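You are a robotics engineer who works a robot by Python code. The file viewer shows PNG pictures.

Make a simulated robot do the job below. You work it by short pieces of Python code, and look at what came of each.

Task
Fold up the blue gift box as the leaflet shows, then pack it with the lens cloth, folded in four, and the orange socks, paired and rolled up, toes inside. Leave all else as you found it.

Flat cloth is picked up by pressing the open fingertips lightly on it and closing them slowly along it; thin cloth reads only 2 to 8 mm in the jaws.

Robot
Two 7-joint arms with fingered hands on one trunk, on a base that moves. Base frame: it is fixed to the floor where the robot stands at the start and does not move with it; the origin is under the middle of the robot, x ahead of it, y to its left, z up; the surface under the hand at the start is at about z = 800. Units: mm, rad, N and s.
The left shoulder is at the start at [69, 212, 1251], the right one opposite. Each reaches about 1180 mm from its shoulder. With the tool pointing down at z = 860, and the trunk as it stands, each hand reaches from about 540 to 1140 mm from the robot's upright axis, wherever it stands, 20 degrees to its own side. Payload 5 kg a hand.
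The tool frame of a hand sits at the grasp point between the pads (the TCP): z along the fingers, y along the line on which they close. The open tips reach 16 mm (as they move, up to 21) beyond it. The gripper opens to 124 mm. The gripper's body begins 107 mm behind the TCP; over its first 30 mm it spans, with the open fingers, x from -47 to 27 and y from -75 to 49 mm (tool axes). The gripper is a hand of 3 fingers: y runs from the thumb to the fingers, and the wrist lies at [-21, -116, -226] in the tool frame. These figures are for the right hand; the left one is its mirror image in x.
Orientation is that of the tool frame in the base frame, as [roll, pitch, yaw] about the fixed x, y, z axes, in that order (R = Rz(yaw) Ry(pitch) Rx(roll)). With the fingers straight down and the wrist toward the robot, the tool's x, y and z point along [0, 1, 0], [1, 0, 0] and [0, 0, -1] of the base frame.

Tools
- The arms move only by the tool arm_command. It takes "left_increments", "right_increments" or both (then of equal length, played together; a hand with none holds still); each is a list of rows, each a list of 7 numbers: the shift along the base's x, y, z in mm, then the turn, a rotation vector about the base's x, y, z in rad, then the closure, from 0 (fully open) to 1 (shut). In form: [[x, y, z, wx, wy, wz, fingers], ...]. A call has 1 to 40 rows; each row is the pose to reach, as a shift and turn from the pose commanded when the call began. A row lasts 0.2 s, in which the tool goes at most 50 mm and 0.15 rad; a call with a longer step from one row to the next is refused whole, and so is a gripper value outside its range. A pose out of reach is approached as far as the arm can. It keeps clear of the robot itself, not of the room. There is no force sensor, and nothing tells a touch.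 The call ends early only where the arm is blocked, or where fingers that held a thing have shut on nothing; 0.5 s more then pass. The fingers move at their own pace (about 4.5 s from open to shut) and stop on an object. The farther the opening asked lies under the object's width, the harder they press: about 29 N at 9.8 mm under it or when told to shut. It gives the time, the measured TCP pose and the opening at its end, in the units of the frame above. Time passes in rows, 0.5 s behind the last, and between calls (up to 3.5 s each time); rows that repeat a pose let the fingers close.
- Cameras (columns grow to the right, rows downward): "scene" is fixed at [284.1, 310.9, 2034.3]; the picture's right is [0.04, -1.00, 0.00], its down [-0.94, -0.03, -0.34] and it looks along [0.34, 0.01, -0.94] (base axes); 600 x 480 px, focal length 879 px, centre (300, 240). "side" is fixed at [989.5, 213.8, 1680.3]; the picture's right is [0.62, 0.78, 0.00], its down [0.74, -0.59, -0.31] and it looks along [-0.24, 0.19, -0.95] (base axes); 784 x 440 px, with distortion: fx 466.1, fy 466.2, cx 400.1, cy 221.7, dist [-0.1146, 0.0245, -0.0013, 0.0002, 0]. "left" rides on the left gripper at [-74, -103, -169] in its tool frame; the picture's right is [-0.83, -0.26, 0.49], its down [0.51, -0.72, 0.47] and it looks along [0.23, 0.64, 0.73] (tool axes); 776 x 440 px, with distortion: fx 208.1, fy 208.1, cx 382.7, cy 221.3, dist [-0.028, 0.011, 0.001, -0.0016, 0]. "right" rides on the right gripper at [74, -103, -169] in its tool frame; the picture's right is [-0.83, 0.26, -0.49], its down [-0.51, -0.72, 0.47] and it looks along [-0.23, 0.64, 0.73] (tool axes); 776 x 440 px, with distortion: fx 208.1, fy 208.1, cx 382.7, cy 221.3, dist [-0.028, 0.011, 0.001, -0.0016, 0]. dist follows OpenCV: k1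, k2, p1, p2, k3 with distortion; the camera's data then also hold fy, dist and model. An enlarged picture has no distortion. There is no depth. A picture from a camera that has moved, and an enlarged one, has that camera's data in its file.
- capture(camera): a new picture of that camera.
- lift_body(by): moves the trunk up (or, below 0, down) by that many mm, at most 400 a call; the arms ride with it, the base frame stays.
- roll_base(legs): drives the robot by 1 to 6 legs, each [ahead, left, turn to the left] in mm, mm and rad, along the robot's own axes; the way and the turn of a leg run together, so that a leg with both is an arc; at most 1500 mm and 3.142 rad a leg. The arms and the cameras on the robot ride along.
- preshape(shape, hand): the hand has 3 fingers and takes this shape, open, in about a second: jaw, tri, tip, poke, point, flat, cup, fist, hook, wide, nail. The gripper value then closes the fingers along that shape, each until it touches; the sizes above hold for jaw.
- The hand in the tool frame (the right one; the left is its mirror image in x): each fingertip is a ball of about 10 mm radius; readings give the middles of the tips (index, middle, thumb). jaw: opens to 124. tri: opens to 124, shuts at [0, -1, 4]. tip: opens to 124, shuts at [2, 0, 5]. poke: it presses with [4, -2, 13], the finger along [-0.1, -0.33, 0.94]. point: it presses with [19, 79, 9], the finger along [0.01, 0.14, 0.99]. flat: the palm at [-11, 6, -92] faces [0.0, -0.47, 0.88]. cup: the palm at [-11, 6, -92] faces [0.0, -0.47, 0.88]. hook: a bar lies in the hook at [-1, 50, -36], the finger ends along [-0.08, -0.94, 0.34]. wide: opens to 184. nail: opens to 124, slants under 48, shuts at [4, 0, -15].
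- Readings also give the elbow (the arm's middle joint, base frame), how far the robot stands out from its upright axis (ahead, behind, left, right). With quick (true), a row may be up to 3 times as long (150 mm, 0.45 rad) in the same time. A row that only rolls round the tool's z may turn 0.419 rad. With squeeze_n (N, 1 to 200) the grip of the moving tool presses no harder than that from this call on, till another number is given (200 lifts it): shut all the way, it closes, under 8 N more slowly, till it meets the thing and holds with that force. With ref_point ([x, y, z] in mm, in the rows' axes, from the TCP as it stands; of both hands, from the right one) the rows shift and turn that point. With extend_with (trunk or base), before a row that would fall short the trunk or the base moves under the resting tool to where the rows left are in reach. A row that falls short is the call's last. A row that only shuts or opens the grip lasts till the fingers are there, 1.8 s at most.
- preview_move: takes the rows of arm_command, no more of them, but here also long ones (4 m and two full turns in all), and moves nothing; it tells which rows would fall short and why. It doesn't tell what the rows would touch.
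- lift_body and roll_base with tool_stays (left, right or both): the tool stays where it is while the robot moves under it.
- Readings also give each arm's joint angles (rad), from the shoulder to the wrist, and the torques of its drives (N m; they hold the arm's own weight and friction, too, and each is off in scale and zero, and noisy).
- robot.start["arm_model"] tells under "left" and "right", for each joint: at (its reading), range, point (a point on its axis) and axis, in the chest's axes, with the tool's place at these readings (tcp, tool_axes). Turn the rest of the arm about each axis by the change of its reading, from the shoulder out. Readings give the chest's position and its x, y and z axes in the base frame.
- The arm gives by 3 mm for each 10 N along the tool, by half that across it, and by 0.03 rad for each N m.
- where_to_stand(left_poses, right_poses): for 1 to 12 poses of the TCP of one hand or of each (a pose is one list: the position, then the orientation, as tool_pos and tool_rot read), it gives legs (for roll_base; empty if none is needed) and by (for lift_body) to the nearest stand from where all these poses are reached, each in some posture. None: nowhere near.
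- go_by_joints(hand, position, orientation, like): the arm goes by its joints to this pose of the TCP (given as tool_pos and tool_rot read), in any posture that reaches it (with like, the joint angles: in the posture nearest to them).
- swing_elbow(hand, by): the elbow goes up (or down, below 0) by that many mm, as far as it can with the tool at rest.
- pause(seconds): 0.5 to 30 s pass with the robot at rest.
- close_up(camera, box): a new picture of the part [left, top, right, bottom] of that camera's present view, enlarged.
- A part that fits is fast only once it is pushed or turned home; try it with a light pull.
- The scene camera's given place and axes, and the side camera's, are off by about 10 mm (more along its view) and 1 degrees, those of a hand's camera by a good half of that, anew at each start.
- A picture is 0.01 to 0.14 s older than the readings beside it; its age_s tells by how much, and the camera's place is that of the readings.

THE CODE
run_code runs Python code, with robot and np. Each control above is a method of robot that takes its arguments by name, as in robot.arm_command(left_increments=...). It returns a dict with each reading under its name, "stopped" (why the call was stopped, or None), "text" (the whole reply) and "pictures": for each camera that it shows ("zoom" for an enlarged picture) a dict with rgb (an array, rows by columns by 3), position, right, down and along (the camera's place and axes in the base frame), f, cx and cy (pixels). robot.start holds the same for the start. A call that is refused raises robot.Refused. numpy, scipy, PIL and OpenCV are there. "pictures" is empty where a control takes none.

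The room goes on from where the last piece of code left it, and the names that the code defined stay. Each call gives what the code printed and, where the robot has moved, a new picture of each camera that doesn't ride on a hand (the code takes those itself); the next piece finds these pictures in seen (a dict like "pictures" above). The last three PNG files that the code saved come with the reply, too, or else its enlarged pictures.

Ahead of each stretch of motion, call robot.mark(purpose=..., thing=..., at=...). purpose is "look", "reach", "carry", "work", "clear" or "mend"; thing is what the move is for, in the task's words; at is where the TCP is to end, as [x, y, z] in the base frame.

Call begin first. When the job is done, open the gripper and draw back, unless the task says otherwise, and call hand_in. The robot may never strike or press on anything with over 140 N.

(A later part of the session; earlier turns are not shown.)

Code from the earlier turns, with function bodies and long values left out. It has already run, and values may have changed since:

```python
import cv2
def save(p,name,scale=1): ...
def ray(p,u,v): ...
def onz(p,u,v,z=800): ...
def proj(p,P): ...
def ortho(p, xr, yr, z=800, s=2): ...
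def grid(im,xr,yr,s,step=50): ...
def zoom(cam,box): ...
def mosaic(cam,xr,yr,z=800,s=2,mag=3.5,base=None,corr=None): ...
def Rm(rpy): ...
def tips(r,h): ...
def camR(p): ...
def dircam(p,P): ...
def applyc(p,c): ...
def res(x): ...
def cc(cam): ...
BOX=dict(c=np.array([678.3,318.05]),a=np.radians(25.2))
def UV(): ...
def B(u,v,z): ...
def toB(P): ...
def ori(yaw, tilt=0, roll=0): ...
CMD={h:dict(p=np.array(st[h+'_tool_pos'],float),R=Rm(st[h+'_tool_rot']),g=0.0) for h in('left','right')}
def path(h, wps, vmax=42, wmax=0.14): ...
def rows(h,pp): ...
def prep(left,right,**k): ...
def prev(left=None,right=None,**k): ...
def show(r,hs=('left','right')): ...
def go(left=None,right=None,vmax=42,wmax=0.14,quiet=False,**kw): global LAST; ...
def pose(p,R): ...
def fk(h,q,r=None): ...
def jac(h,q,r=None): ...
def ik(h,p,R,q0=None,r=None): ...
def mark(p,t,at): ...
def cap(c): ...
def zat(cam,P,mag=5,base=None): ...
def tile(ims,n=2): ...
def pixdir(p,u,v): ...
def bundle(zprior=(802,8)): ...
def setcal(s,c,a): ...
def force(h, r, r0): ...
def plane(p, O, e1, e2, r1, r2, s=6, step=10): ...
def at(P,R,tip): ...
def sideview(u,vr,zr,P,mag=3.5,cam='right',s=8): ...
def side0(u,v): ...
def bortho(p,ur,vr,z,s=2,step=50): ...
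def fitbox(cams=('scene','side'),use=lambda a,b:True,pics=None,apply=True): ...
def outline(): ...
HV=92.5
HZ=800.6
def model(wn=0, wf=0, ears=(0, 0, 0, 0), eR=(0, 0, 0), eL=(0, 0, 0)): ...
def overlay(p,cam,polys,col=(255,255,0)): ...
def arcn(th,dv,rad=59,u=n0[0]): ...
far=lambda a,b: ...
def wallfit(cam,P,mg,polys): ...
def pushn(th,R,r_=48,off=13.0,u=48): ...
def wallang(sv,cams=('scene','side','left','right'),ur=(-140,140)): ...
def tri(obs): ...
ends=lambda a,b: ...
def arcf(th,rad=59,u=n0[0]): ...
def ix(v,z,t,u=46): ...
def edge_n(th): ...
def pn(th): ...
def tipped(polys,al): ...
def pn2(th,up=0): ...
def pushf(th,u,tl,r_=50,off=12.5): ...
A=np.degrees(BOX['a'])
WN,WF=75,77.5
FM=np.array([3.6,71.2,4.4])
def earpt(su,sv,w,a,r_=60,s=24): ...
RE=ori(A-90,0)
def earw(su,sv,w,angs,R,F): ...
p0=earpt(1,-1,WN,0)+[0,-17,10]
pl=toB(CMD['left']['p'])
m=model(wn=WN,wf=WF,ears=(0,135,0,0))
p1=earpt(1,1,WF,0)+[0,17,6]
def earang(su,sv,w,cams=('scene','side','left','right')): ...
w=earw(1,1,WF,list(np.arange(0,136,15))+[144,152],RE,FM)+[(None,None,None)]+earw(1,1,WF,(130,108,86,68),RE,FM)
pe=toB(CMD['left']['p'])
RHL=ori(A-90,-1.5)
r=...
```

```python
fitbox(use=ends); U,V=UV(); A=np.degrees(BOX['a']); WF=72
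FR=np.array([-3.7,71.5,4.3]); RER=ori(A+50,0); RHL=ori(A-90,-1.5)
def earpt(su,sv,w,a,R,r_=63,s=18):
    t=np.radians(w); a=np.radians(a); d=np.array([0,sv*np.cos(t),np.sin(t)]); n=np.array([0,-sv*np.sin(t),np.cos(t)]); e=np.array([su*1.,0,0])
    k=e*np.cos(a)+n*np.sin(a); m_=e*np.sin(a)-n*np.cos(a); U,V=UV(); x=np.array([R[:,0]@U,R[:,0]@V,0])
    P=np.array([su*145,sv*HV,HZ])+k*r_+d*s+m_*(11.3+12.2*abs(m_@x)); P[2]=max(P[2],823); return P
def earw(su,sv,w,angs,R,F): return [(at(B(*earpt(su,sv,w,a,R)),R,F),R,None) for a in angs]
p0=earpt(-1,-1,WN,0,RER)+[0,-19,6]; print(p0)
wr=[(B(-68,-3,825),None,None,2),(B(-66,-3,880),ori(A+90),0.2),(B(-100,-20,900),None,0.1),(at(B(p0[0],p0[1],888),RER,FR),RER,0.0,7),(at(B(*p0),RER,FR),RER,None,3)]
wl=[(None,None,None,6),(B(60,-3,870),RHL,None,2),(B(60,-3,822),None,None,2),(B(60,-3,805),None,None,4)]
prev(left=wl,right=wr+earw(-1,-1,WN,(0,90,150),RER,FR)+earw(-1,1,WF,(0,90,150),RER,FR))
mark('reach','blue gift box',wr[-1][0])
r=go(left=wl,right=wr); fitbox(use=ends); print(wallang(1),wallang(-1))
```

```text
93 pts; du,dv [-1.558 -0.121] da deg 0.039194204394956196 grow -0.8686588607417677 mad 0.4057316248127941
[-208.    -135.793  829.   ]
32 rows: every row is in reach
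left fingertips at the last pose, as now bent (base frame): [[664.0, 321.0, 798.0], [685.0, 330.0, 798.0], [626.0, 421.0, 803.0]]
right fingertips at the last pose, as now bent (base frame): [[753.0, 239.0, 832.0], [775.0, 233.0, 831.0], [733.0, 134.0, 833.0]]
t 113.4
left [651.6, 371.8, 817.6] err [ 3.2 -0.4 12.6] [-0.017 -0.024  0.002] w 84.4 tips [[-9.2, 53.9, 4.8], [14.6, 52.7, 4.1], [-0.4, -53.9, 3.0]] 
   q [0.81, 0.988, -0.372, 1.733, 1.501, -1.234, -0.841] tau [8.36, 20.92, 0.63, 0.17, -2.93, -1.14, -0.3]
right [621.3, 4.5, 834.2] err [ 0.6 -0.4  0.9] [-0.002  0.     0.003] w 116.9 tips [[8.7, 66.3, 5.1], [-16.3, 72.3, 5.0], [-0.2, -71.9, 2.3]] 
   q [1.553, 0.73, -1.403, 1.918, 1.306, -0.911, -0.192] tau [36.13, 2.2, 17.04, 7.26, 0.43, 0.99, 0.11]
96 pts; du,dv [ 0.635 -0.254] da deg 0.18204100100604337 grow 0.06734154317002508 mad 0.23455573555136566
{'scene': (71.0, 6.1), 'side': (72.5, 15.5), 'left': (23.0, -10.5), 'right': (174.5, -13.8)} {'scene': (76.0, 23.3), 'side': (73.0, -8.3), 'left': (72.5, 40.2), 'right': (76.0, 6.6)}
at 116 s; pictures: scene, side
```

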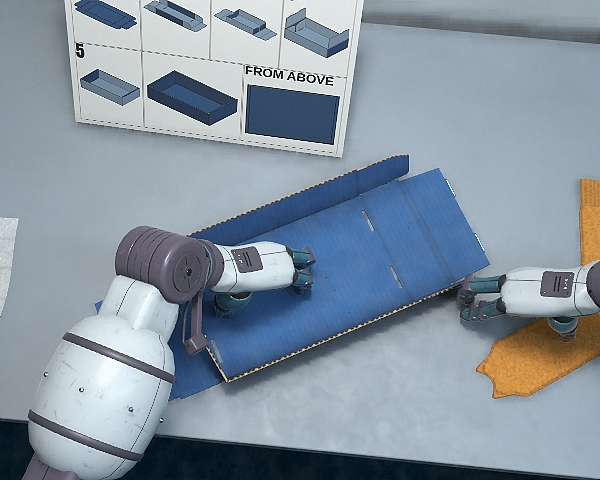

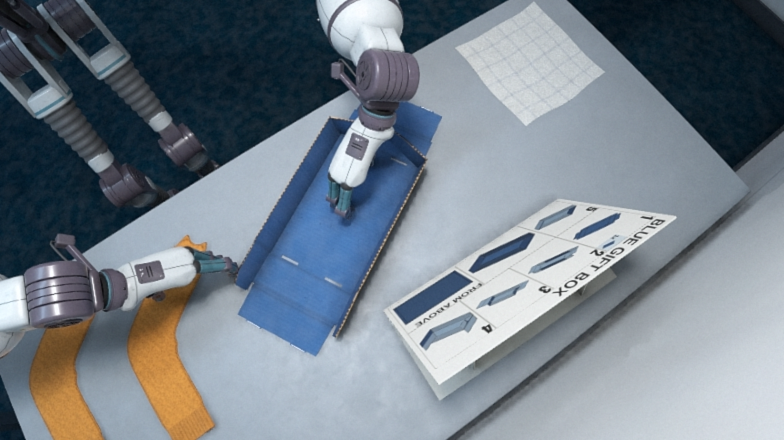

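```python
U,V=UV(); A=np.degrees(BOX['a'])
w=earw(-1,-1,WN,list(np.arange(0,136,15))+[144],RER,FR)
mark('work','blue gift box',w[-1][0])
r=go(right=w); print(wallang(1),wallang(-1),earang(-1,-1,75))
m=model(wn=WN,wf=WF,ears=(150,81,0,76))
tile([wallfit('scene',(-150,-30,820),3,m),wallfit('side',(-150,-30,830),4,m),wallfit('left',(-130,-60,830),3,m),wallfit('side',(150,0,830),4,m)]).save('b.png')
```

```text
t 119.8
right [661.9, 135.4, 836.2] err [ 0.4 -0.2 -0.5] [ 0.    -0.002  0.001] w 116.3 tips [[9.3, 70.6, 4.2], [-16.3, 72.3, 5.0], [-0.2, -71.9, 2.3]] 
   q [1.606, 0.449, -1.429, 1.714, 1.246, -0.935, -0.098] tau [40.24, -2.18, 17.95, 6.6, 0.46, 1.14, 0.03]
{'scene': (71.0, 6.1), 'side': (72.5, 15.6), 'left': (56.0, -10.4), 'right': (17.5, -10.8)} {'scene': (77.5, 24.7), 'side': (74.5, -7.3), 'left': (73.0, 40.4), 'right': (77.0, 24.5)} {'scene': (143.0, 6.9), 'side': (127.0, -12.1), 'left': (149.0, -1.5), 'right': (143.0, 9.9)}
at 124 s; pictures: scene, side, b.png
```

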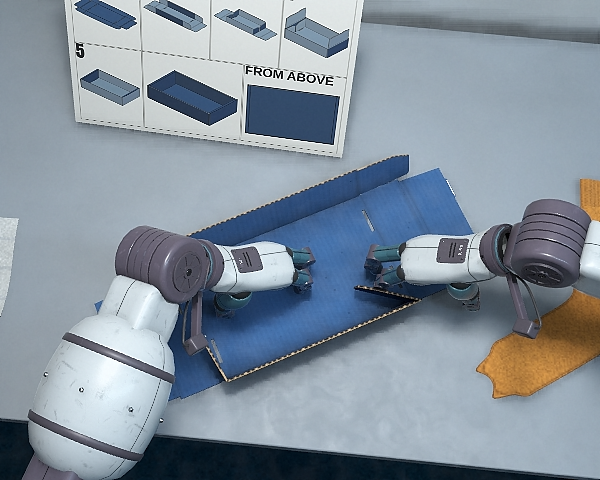

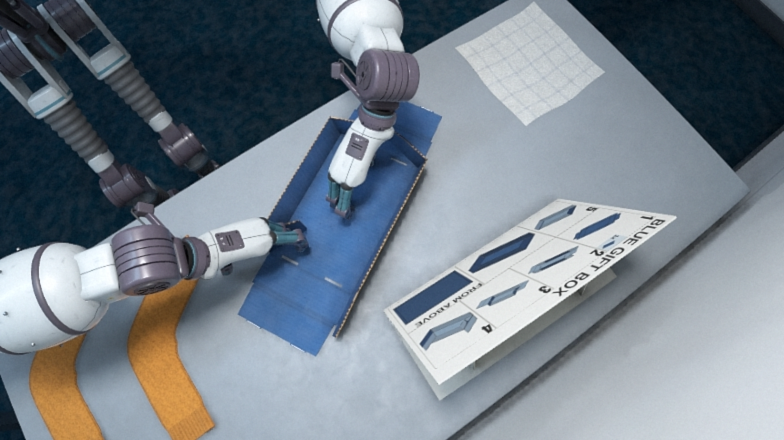

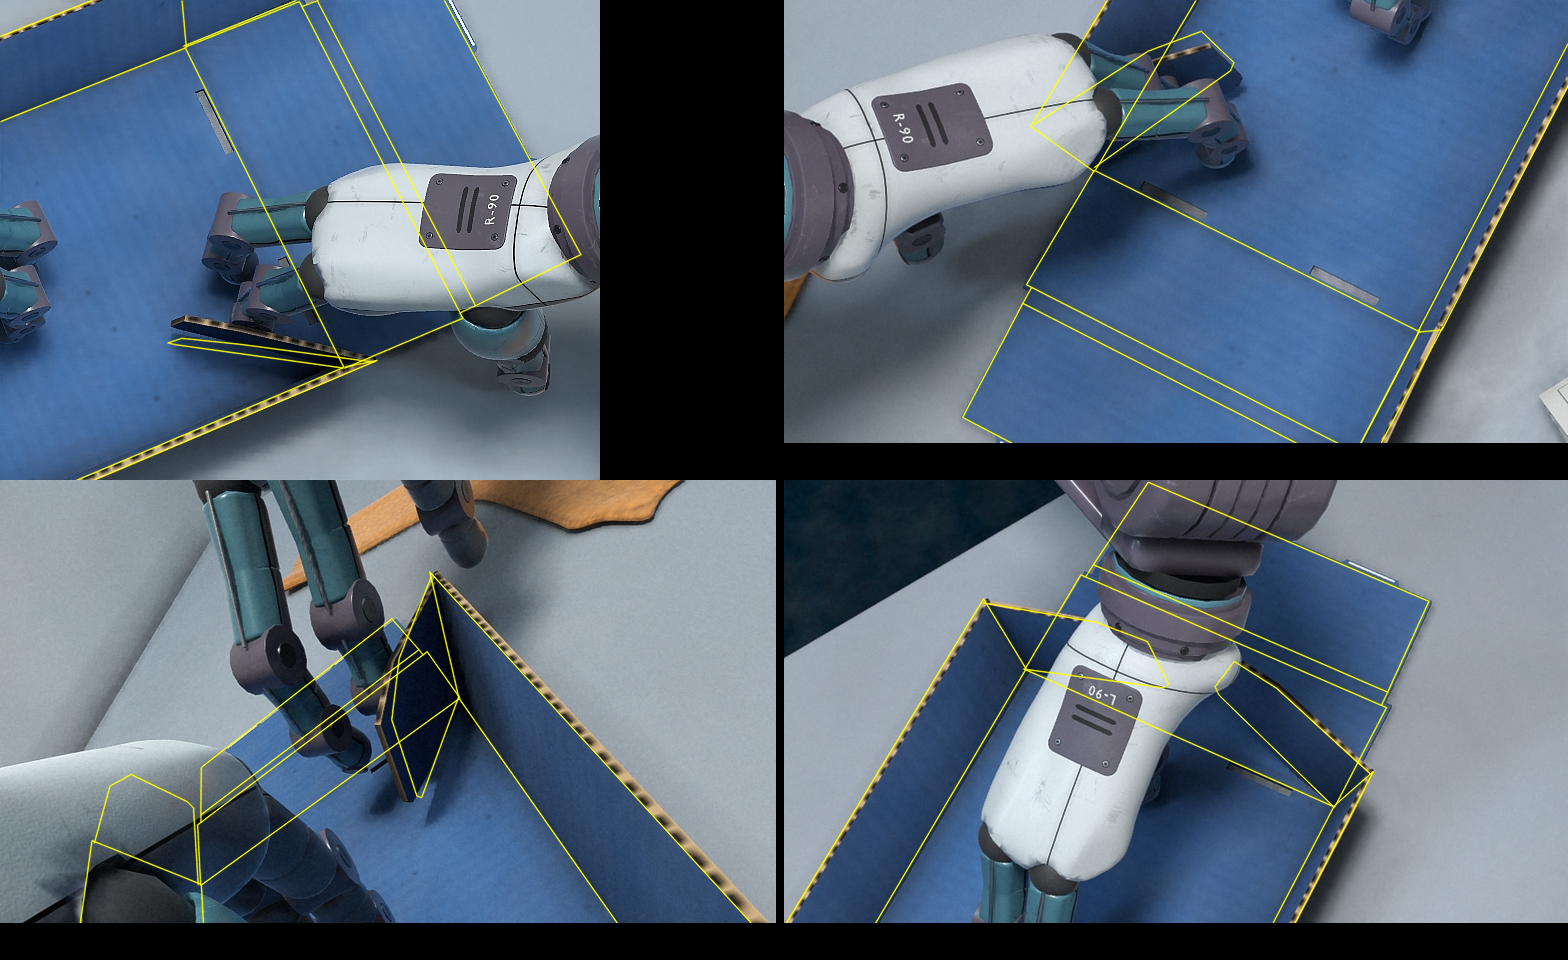

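```python
p1=earpt(-1,1,WF,0,RER)+[0,20,4]
w=earw(-1,-1,WN,(154,),RER,FR)+[(None,None,None)]+earw(-1,-1,WN,(130,108,86,64),RER,FR)
w+=[(at(B(-225,5,838),RER,FR),RER,None),(at(B(-257,70,834),RER,FR),RER,None),(at(B(-255,128,830),RER,FR),RER,None),(at(B(*p1),RER,FR),RER,None)]
w+=earw(-1,1,WF,list(np.arange(0,136,15))+[146],RER,FR)
mark('work','blue gift box',w[-1][0])
prev(right=w)
r=go(right=w); print(wallang(1),wallang(-1),earang(-1,-1,75),earang(-1,1,72))
```

```text
25 rows: every row is in reach
right fingertips at the last pose, as now bent (base frame): [[753.0, 242.0, 830.0], [779.0, 248.0, 831.0], [727.0, 114.0, 835.0]]
t 129.7
right [745.2, 182.8, 836.6] err [-0.5 -0.5  0. ] [-0.002 -0.001  0.003] w 116.6 tips [[9.3, 70.6, 4.2], [-16.3, 72.3, 5.0], [-0.2, -71.9, 2.3]] 
   q [1.658, 0.283, -1.431, 1.403, 1.377, -0.918, -0.272] tau [44.32, -3.95, 17.84, 5.43, 0.55, 1.23, 0.04]
{'scene': (71.0, 6.6), 'side': (72.0, 16.6), 'left': (21.0, -10.4), 'right': (93.5, -14.3)} {'scene': (76.0, 23.8), 'side': (73.5, -7.3), 'left': (72.5, 36.4), 'right': (76.0, 45.8)} {'scene': (86.0, 3.6), 'side': (86.0, -3.0), 'left': (83.0, -9.8), 'right': (85.0, 28.2)} {'scene': (152.0, 7.8), 'side': (150.0, 14.2), 'left': (160.0, -10.0), 'right': (160.0, -14.3)}
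at 134 s; pictures: scene, side
```

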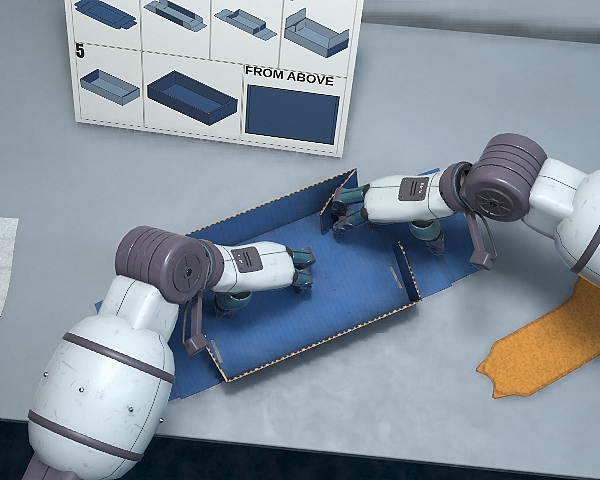

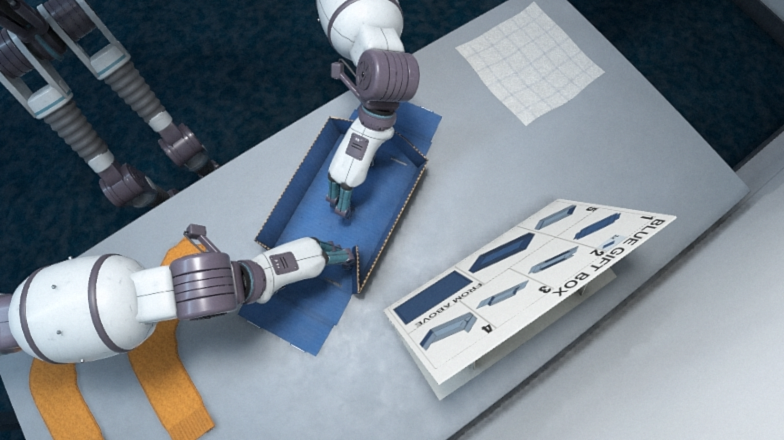

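```python
RE_R=ori(A+90,6); THR=np.array([3.0,-32.2,-17.0])
w=earw(-1,1,WF,(151,),RER,FR)+earw(-1,1,WF,(130,108,86,64),RER,FR)+[(B(-285,0,845),ori(A+75,2),None,4)]
mark('reach','blue gift box',at(B(-297,0,810),RE_R,THR))
r=go(right=w,quiet=True)
r=robot.preshape(shape='nail',hand='right'); CMD['right']['g']=0.0
r=go(right=[(B(-283,0,843),ori(A+78,3),0.65),(B(-268,0,825),RE_R,None,14),(at(B(-297,0,822),RE_R,THR),RE_R,None,4)])
fitbox(use=ends); print(wallang(1),wallang(-1),earang(-1,-1,75),earang(-1,1,72),toB(tips(r,'right')))
m=model(wn=WN,wf=WF,ears=(86,81,84,76))
tile([wallfit('scene',(-200,0,820),3,m),wallfit('side',(-200,0,830),4,m),wallfit('left',(-200,-30,830),3,m),wallfit('right',(-230,0,810),1.5,m)]).save('b.png')
```

```text
t 141.2
right [792.5, 83.8, 808.6] err [0.7 0.6 0.1] [ 0.001 -0.002 -0.001] w 42.9 tips [[2.8, 30.7, -15.7], [-13.8, -4.1, -57.3], [3.2, -32.6, -15.9]] 
   q [1.614, 0.211, -1.264, 0.925, 1.869, -1.36, -1.457] tau [48.17, -2.38, 13.32, 7.44, 1.45, 0.05, 0.11]
83 pts; du,dv [-0.023  0.063] da deg 0.006523166702613561 grow 0.020919907151688705 mad 0.3526075971465358
{'scene': (69.0, 4.2), 'side': (70.5, 14.0), 'left': (24.0, -10.4), 'right': (5.0, -8.4)} {'scene': (76.0, 23.8), 'side': (73.5, -7.9), 'left': (72.5, 37.0), 'right': (72.0, 11.9)} {'scene': (86.0, 1.8), 'side': (86.0, -1.7), 'left': (84.0, -11.8), 'right': (94.0, -14.7)} {'scene': (87.0, 11.9), 'side': (87.0, 2.2), 'left': (164.0, -9.4), 'right': (56.0, -4.1)} [[-234.029    0.997  827.414]
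 [-272.998   17.483  865.186]
 [-297.003    0.548  821.003]]
at 141 s; pictures: scene, side, b.png
```

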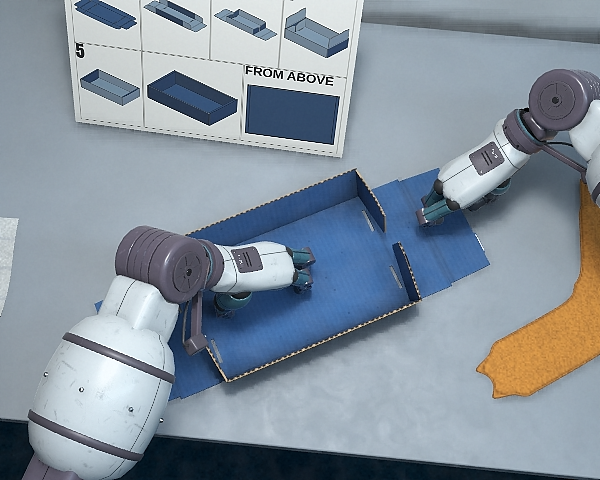

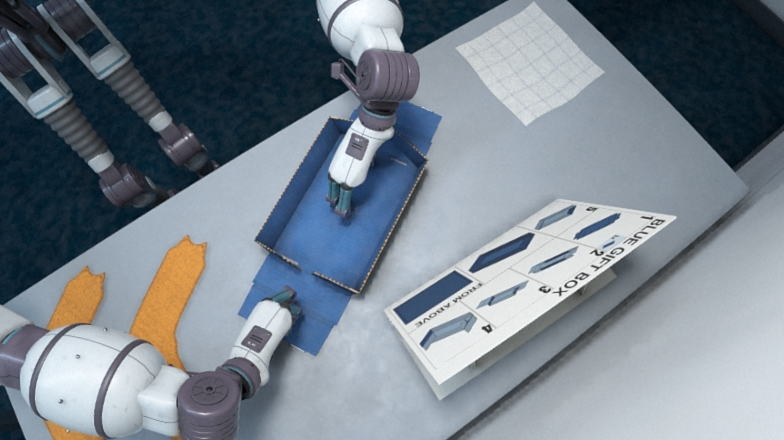

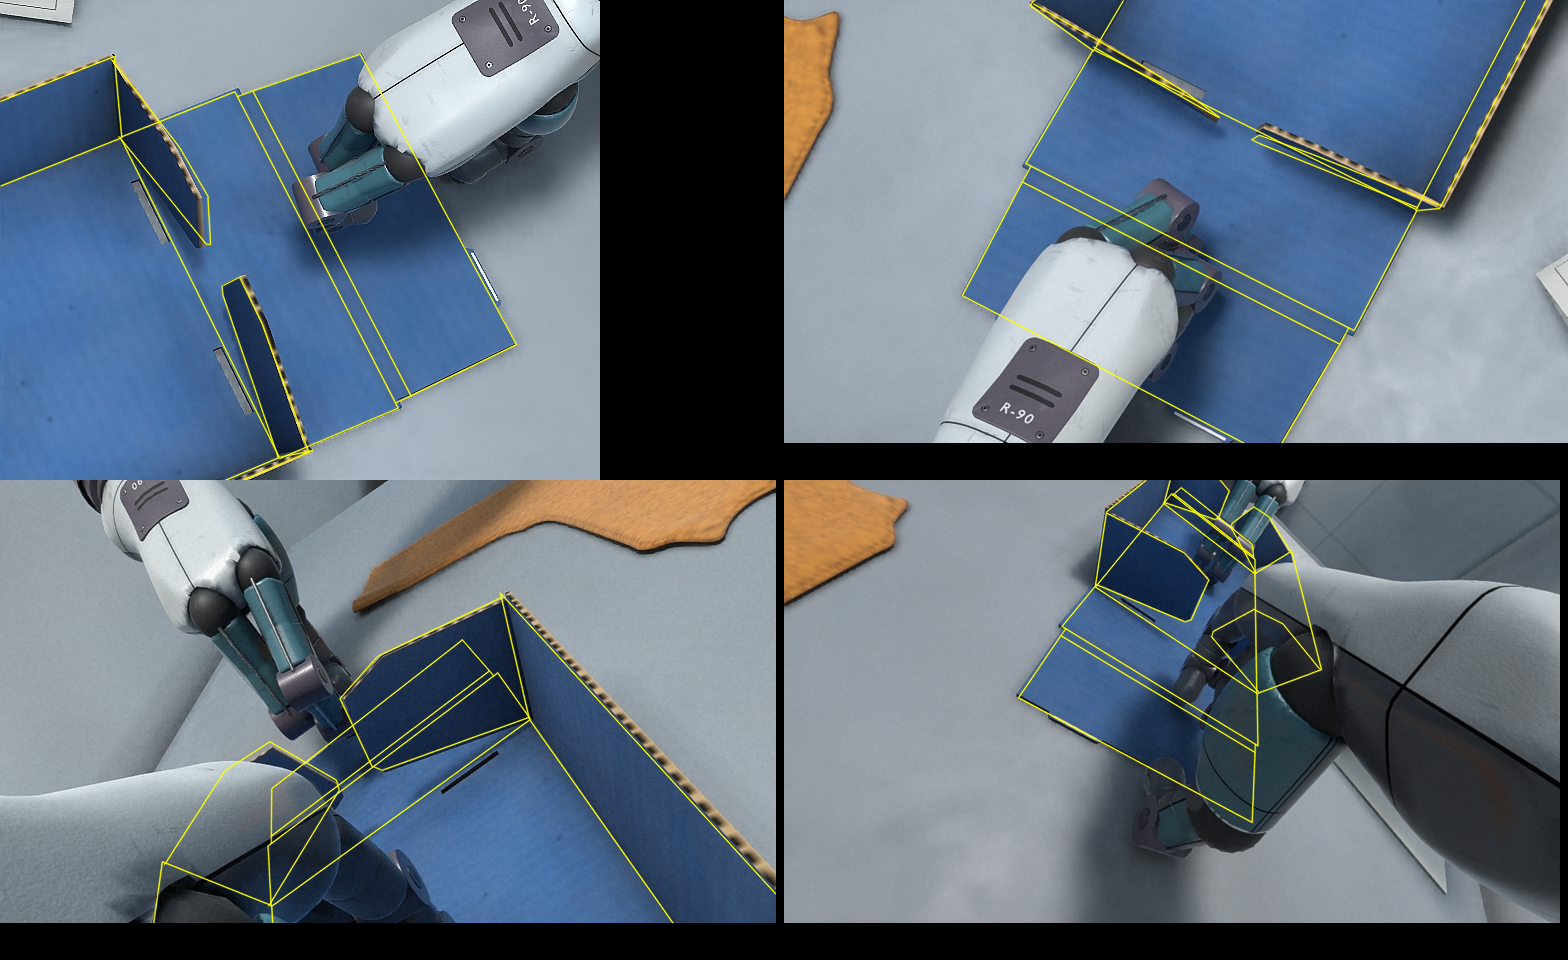

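```python
THR=np.array([3.2,-32.6,-15.9]); RE_R=ori(A+90,4)
def thr(u,z,t=4): R=ori(A+90,t); return (at(B(u,0,z),R,THR),R,None)
mark('reach','blue gift box',thr(-296,808)[0])
rR0=go(right=[thr(-296,811)+(2,)],quiet=True)
for z in (808.5,806.5,804.5):
    r=go(right=[thr(-296,z)]); print(force('right',r,rR0),toB(tips(r,'right'))[[0,2]])
    if r['right_tool_pos'][2]-CMD['right']['p'][2]>1.0 or abs(r['right_fingertips'][2][2]-THR[2])>0.8: break
zc=z
mark('work','blue gift box',thr(-283,zc)[0])
r=go(right=[thr(-283,zc+.5)+(4,)]); print(force('right',r,rR0),toB(tips(r,'right'))[[0,2]]); fitbox(use=ends)
tile([zat('right',B(-280,0,805),6),zat('scene',B(-280,-20,805),6),zat('right',B(-260,-88,805),6),zat('side',B(-250,88,805),6)]).save('b.png')
```

```text
t 142.6
right [792.1, 83.9, 795.1] err [ 0.4 -0.1  0.2] [0.003 0.003 0.   ] w 42.9 tips [[2.8, 30.7, -15.7], [-13.8, -4.1, -57.3], [3.2, -32.6, -15.9]] 
   q [1.609, 0.201, -1.278, 0.915, 1.841, -1.349, -1.456] tau [48.76, -3.69, 13.17, 7.44, 1.43, -0.08, 0.04]
[ 0.065  0.108 -0.165] [[-233.2      0.723  813.02 ]
 [-296.343    0.315  808.566]]
t 143.3
right [792.1, 84.0, 794.7] err [ 0.4 -0.   1.8] [ 0.001 -0.002  0.   ] w 43.2 tips [[2.9, 31.9, -15.0], [-13.8, -4.1, -57.3], [3.0, -32.1, -15.8]] 
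   q [1.607, 0.201, -1.278, 0.918, 1.838, -1.347, -1.456] tau [45.43, -2.44, 11.93, 6.77, 0.82, 0.09, -0.09]
[-0.58  -0.061  4.218] [[-231.793    0.596  811.876]
 [-295.693    0.504  808.224]]
t 144.5
right [788.2, 91.4, 795.2] err [ 2.1 -4.4  1.8] [-0.002 -0.003 -0.004] w 44.9 tips [[2.9, 31.9, -15.0], [-13.8, -4.1, -57.3], [3.4, -35.2, -15.8]] 
   q [1.616, 0.201, -1.3, 0.935, 1.848, -1.326, -1.436] tau [43.35, -9.93, 11.42, 9.77, 3.13, 0.2, 0.2]
[ 4.628 -7.91   3.505] [[-223.372    0.373  812.284]
 [-290.374   -0.387  808.616]]
80 pts; du,dv [ 0.132 -0.059] da deg -0.014074026532795745 grow -0.05520090330394748 mad 0.30667896720878846
at 144 s; pictures: scene, side, b.png
```

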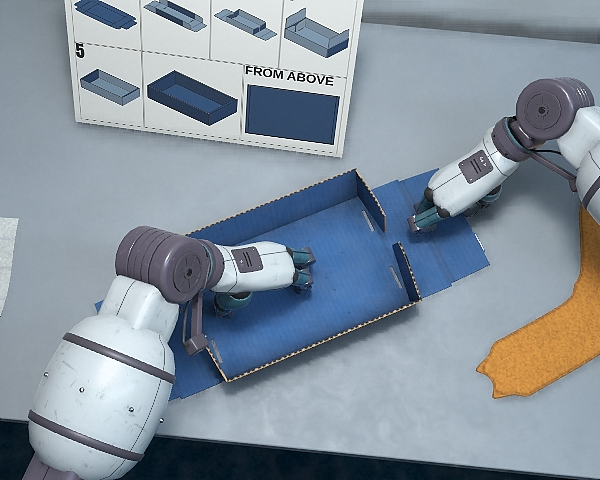

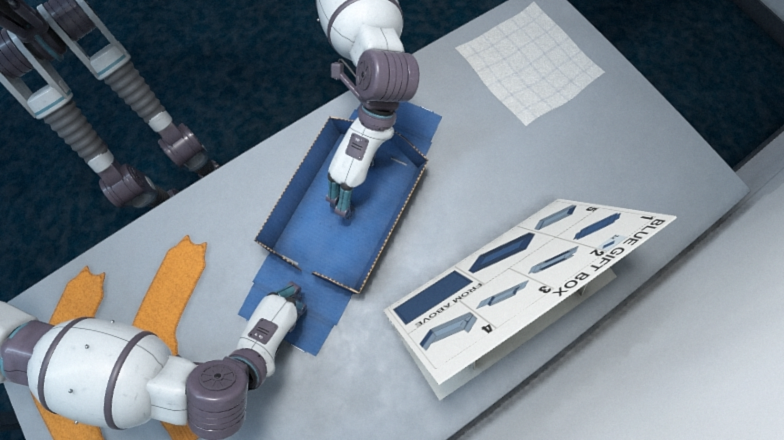

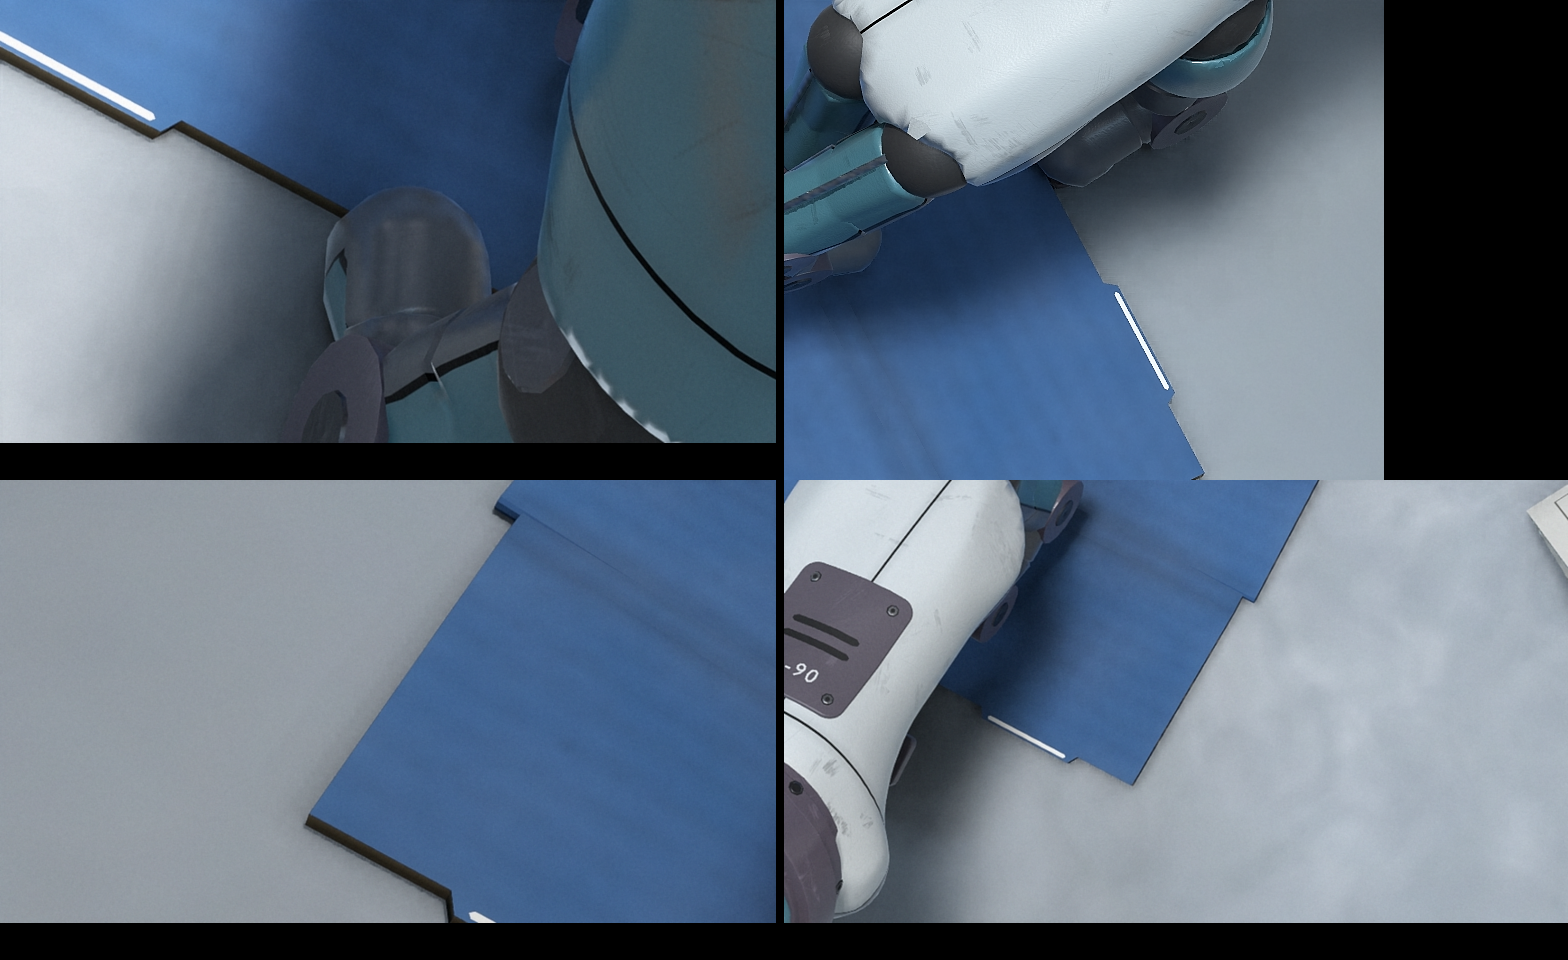

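```python
w=[thr(-284,809.5),thr(-284.5,812),thr(-284.5,816),thr(-284,822),thr(-282.5,829)]
mark('work','blue gift box',w[-1][0])
r=go(right=w); print(force('right',r,rR0),toB(tips(r,'right'))[[0,2]])
tile([zat('right',B(-280,0,825),6),zat('scene',B(-280,-20,825),6),zat('right',B(-240,-88,815),3),zat('side',B(-250,88,815),6)]).save('b.png')
```

```text
t 145.9
right [788.0, 91.7, 814.7] err [ 2.2 -4.6 -0.7] [ 0.001 -0.002 -0.004] w 44.4 tips [[2.9, 31.9, -15.0], [-13.8, -4.1, -57.3], [3.3, -33.6, -16.6]] 
   q [1.628, 0.213, -1.288, 0.967, 1.847, -1.34, -1.407] tau [46.02, -12.03, 13.36, 11.21, 3.68, 0.4, 0.2]
[ 4.655 -9.167  0.165] [[-223.199    0.435  831.876]
 [-288.649   -0.204  828.917]]
at 146 s; pictures: scene, side, b.png
```

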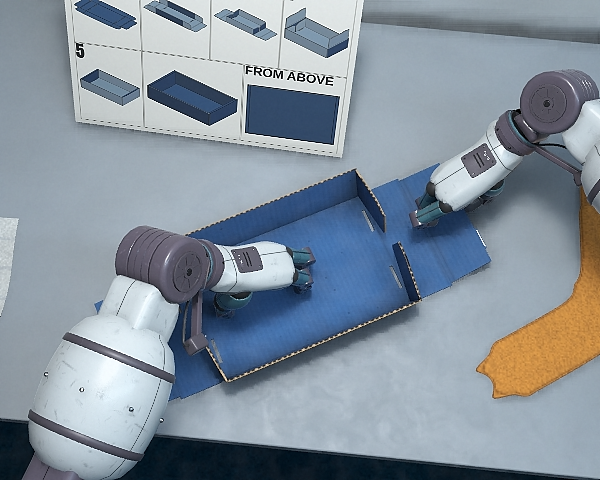

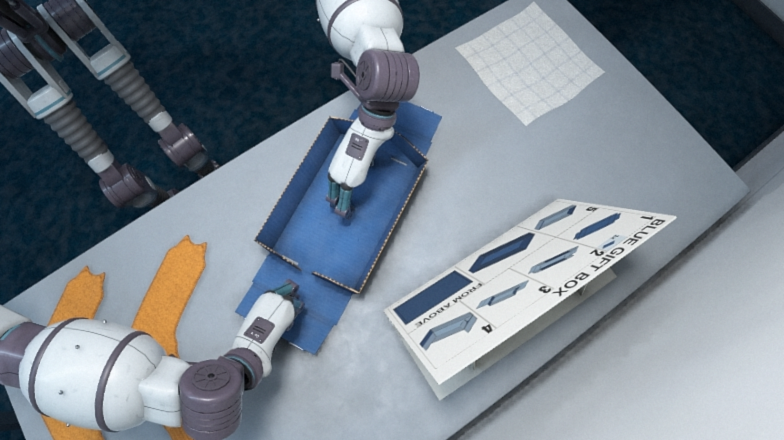

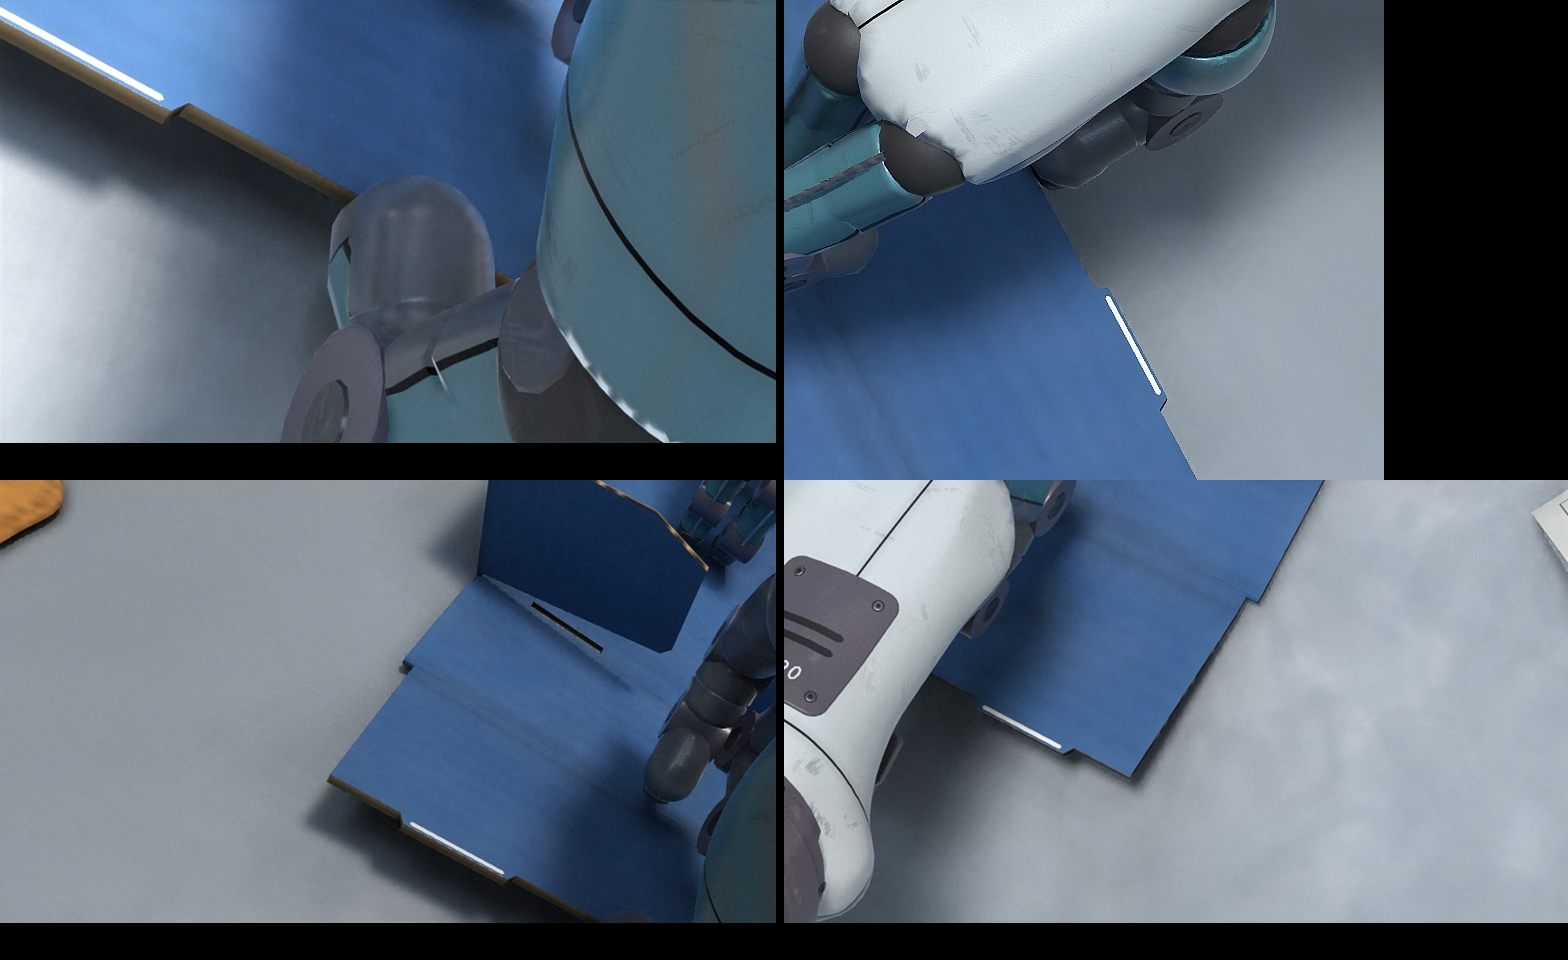

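```python
EU=148.5
def flap_edge(t0,ratio):
    a=np.radians([t0,t0*(1+ratio/2),t0*(1+ratio)]); L=np.array([63,6,62.5]); return np.array([L@np.cos(a),L@np.sin(a)])
def lead(su,t0,THx,yaw,ratio=1.3,inset=4):
    e=flap_edge(t0,ratio); e=e*(1-inset/np.linalg.norm(e)); tl=np.interp(t0,[6,35,55],[4,-4,-18]); R=ori(yaw,tl)
    N=THx+np.array([0,7.5,8.5])   # the notch, tool frame
    return (at(B(su*(EU+e[0]),0,800.2+e[1]),R,N),R,None)
print(toB(CMD['right']['p']+CMD['right']['R']@(THR+[0,7.5,8.5])),[flap_edge(t,1.3).round(0) for t in (5,10,20,30,40,50,60)])
w=[lead(-1,t,THR,A+90) for t in (8,11,15,20,25,30,35,40,45,50,55,60)]
mark('work','blue gift box',w[-1][0])
prev(right=w)
r=go(right=w); print(toB(tips(r,'right'))[[0,2]])
m=model(wn=WN,wf=70,ears=(86,81,87,76),eR=(60,39,39))
tile([wallfit('scene',(-170,0,850),3,m),wallfit('side',(-170,0,850),4,m),wallfit('left',(-170,-30,860),2.5,m),wallfit('right',(-180,-30,870),1.3,m)]).save('b.png')
```

```text
[-274.425   -0.001  821.044] [array([130.,  19.]), array([125.,  37.]), array([108.,  70.]), array([81., 94.]), array([ 49., 108.]), array([ 15., 111.]), array([-16., 102.])]
12 rows: every row is in reach
right fingertips at the last pose, as now bent (base frame): [[709.0, 251.0, 888.0], [733.0, 238.0, 939.0], [735.0, 195.0, 910.0]]
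t 148.7
right [727.0, 220.5, 883.5] err [ 0.1  0.2 -0.3] [ 0.004 -0.004 -0.004] w 43.8 tips [[2.9, 31.9, -15.0], [-13.8, -4.1, -57.3], [3.0, -33.3, -15.5]] 
   q [1.805, 0.023, -1.485, 1.138, 1.6, -1.344, -0.935] tau [46.85, -4.0, 16.69, 4.19, 0.88, 0.34, 0.11]
[[ -76.497    0.609  887.948]
 [-138.382    0.174  908.474]]
at 149 s; pictures: scene, side, b.png
```

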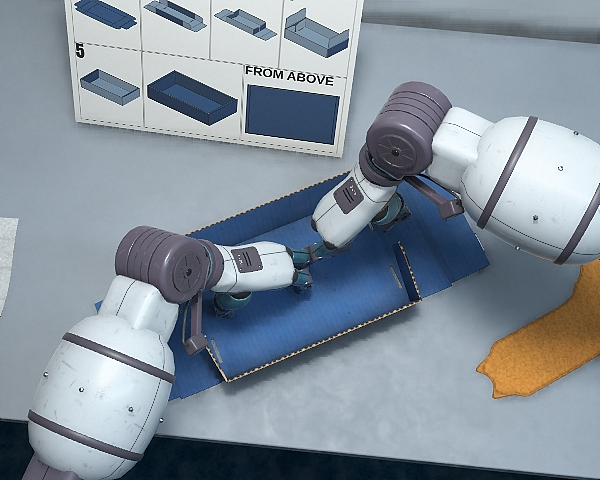

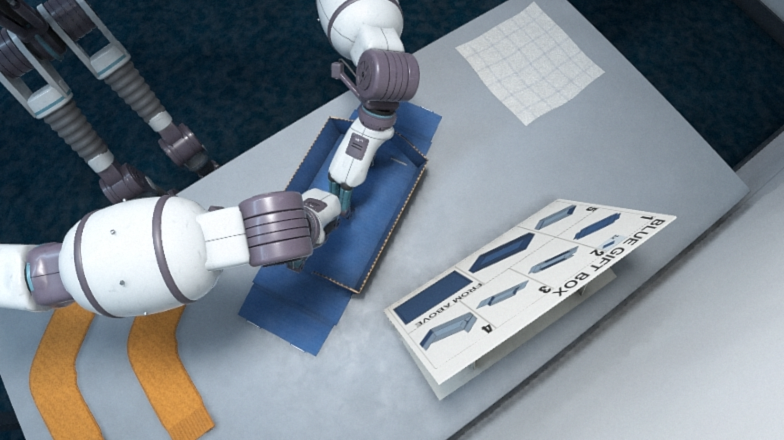

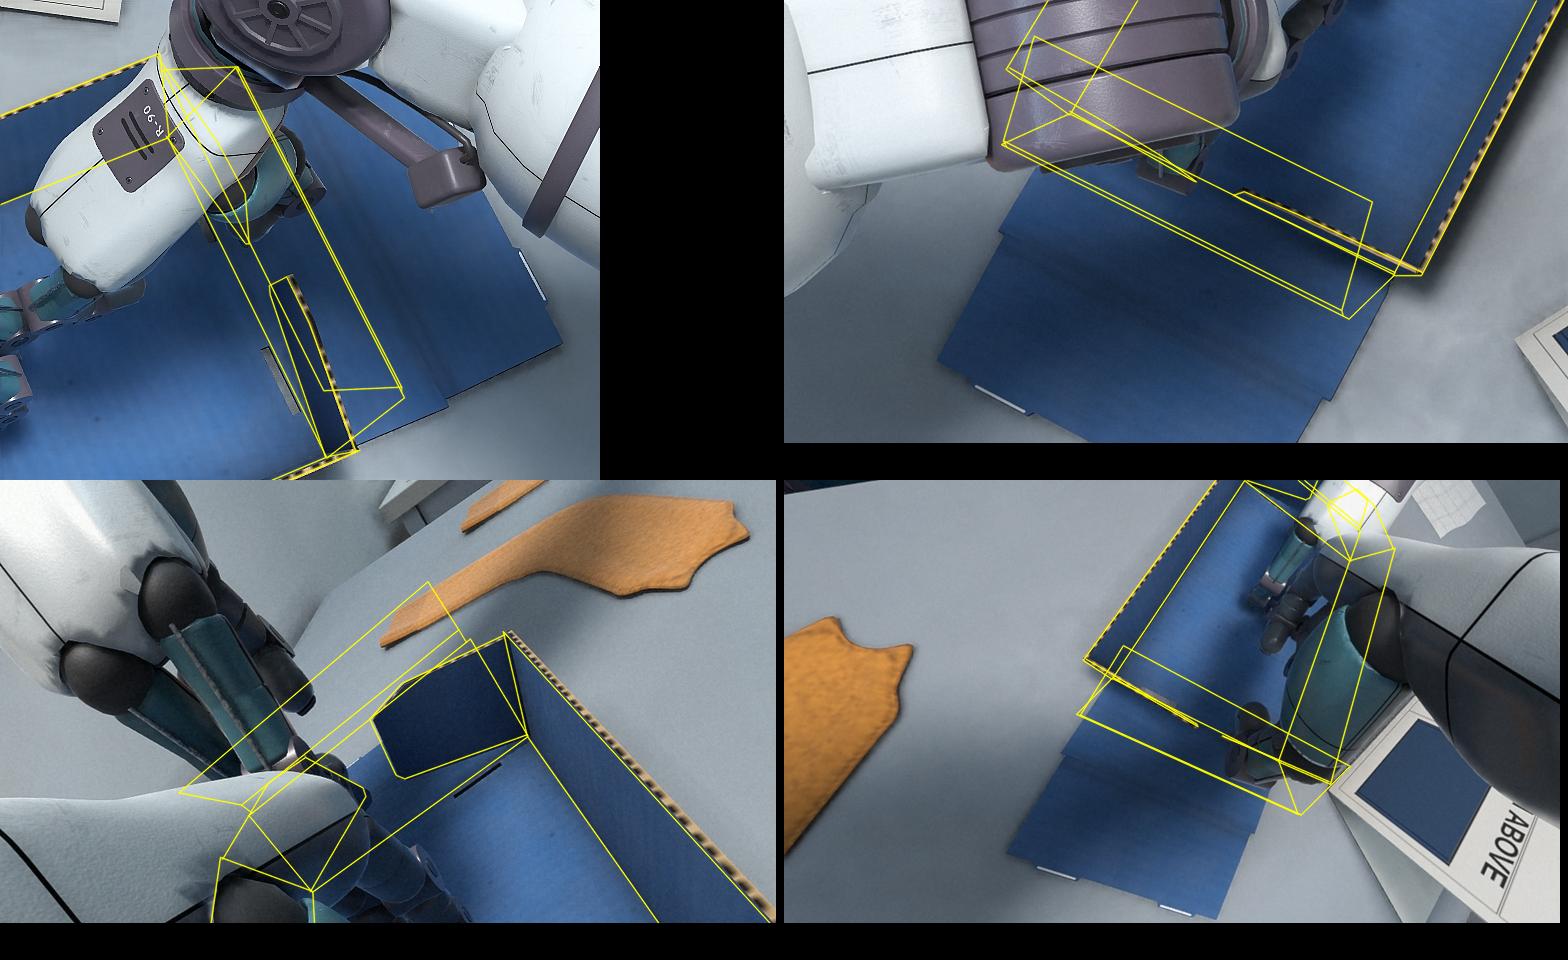

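```python
m=model(wn=WN,wf=70,ears=(86,81,87,76))
tile([zat('right',B(-275,-70,803),8),wallfit('right',(-250,-70,803),4,m),zat('side',B(-270,60,803),8),zat('scene',B(-260,-70,803),6)]).save('b.png'); print(toB(cap('right')['position']))
```

```text
[-157.099  -71.402 1075.1  ]
at 149 s; pictures: b.png
```

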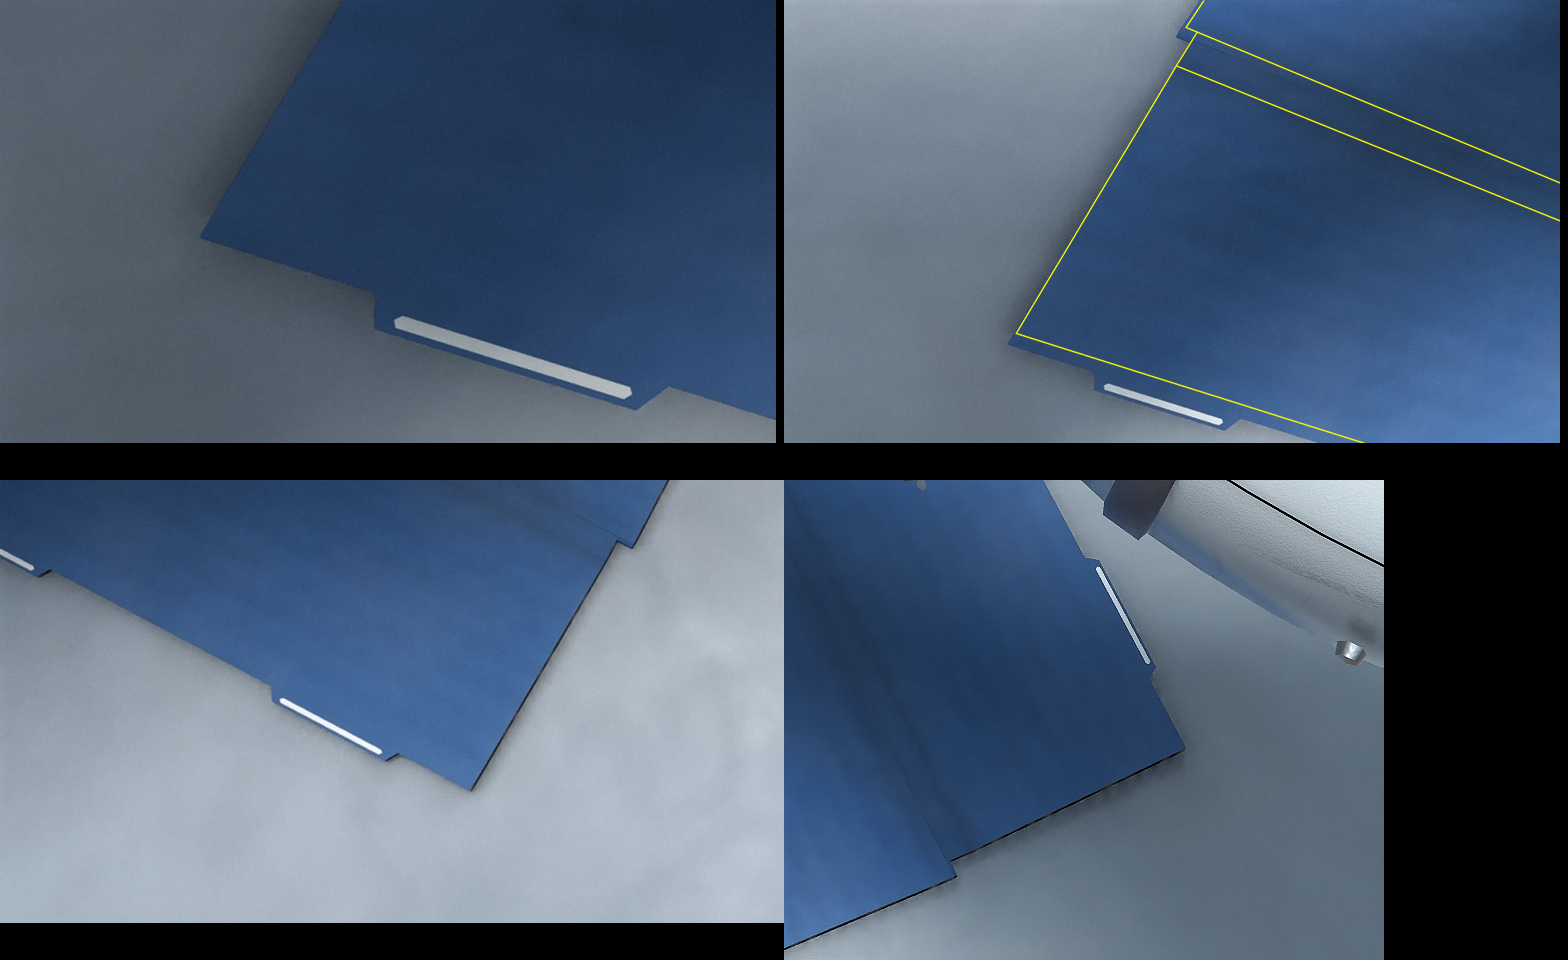

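```python
w=[(at(B(-215,0,905),ori(A+90,-5),THR),ori(A+90,-5),None),thr(-285,850,6),thr(-299,820,6),thr(-297,807.5,6)+(2,)]
mark('mend','blue gift box',thr(-285,807.5,6)[0])
r=go(right=w); print(toB(tips(r,'right'))[[0,2]])
a1=zat('right',B(-280,-30,805),6); a2=zat('right',B(-260,-88,805),6)
r=go(right=[thr(-285,807.5,6)+(4,)]); print(force('right',r,rR0),toB(tips(r,'right'))[[0,2]])
tile([a1,a2,zat('right',B(-280,0,805),6),zat('scene',B(-280,-20,805),6)]).save('b.png')
```

```text
t 150.6
right [792.1, 83.1, 795.5] err [ 0.3 -0.5  0.4] [-0.005 -0.007  0.003] w 43.2 tips [[2.6, 31.3, -14.4], [-13.8, -4.1, -57.3], [3.0, -33.3, -15.5]] 
   q [1.602, 0.202, -1.265, 0.906, 1.859, -1.354, -1.478] tau [47.4, -2.81, 12.0, 7.43, 1.36, 0.01, -0.01]
[[-233.777    0.502  812.871]
 [-298.178    0.333  807.669]]
t 151.9
right [788.6, 90.7, 795.9] err [ 2.  -3.8  0.8] [-0.002 -0.003 -0.002] w 44.1 tips [[2.6, 31.3, -14.4], [-13.8, -4.1, -57.3], [2.8, -33.8, -15.9]] 
   q [1.599, 0.197, -1.262, 0.915, 1.854, -1.347, -1.461] tau [43.4, -9.57, 11.28, 9.69, 2.83, -0.02, 0.13]
[ 4.685 -6.996  3.667] [[-225.467    0.784  813.395]
 [-290.383    0.481  808.284]]
at 152 s; pictures: scene, side, b.png
```

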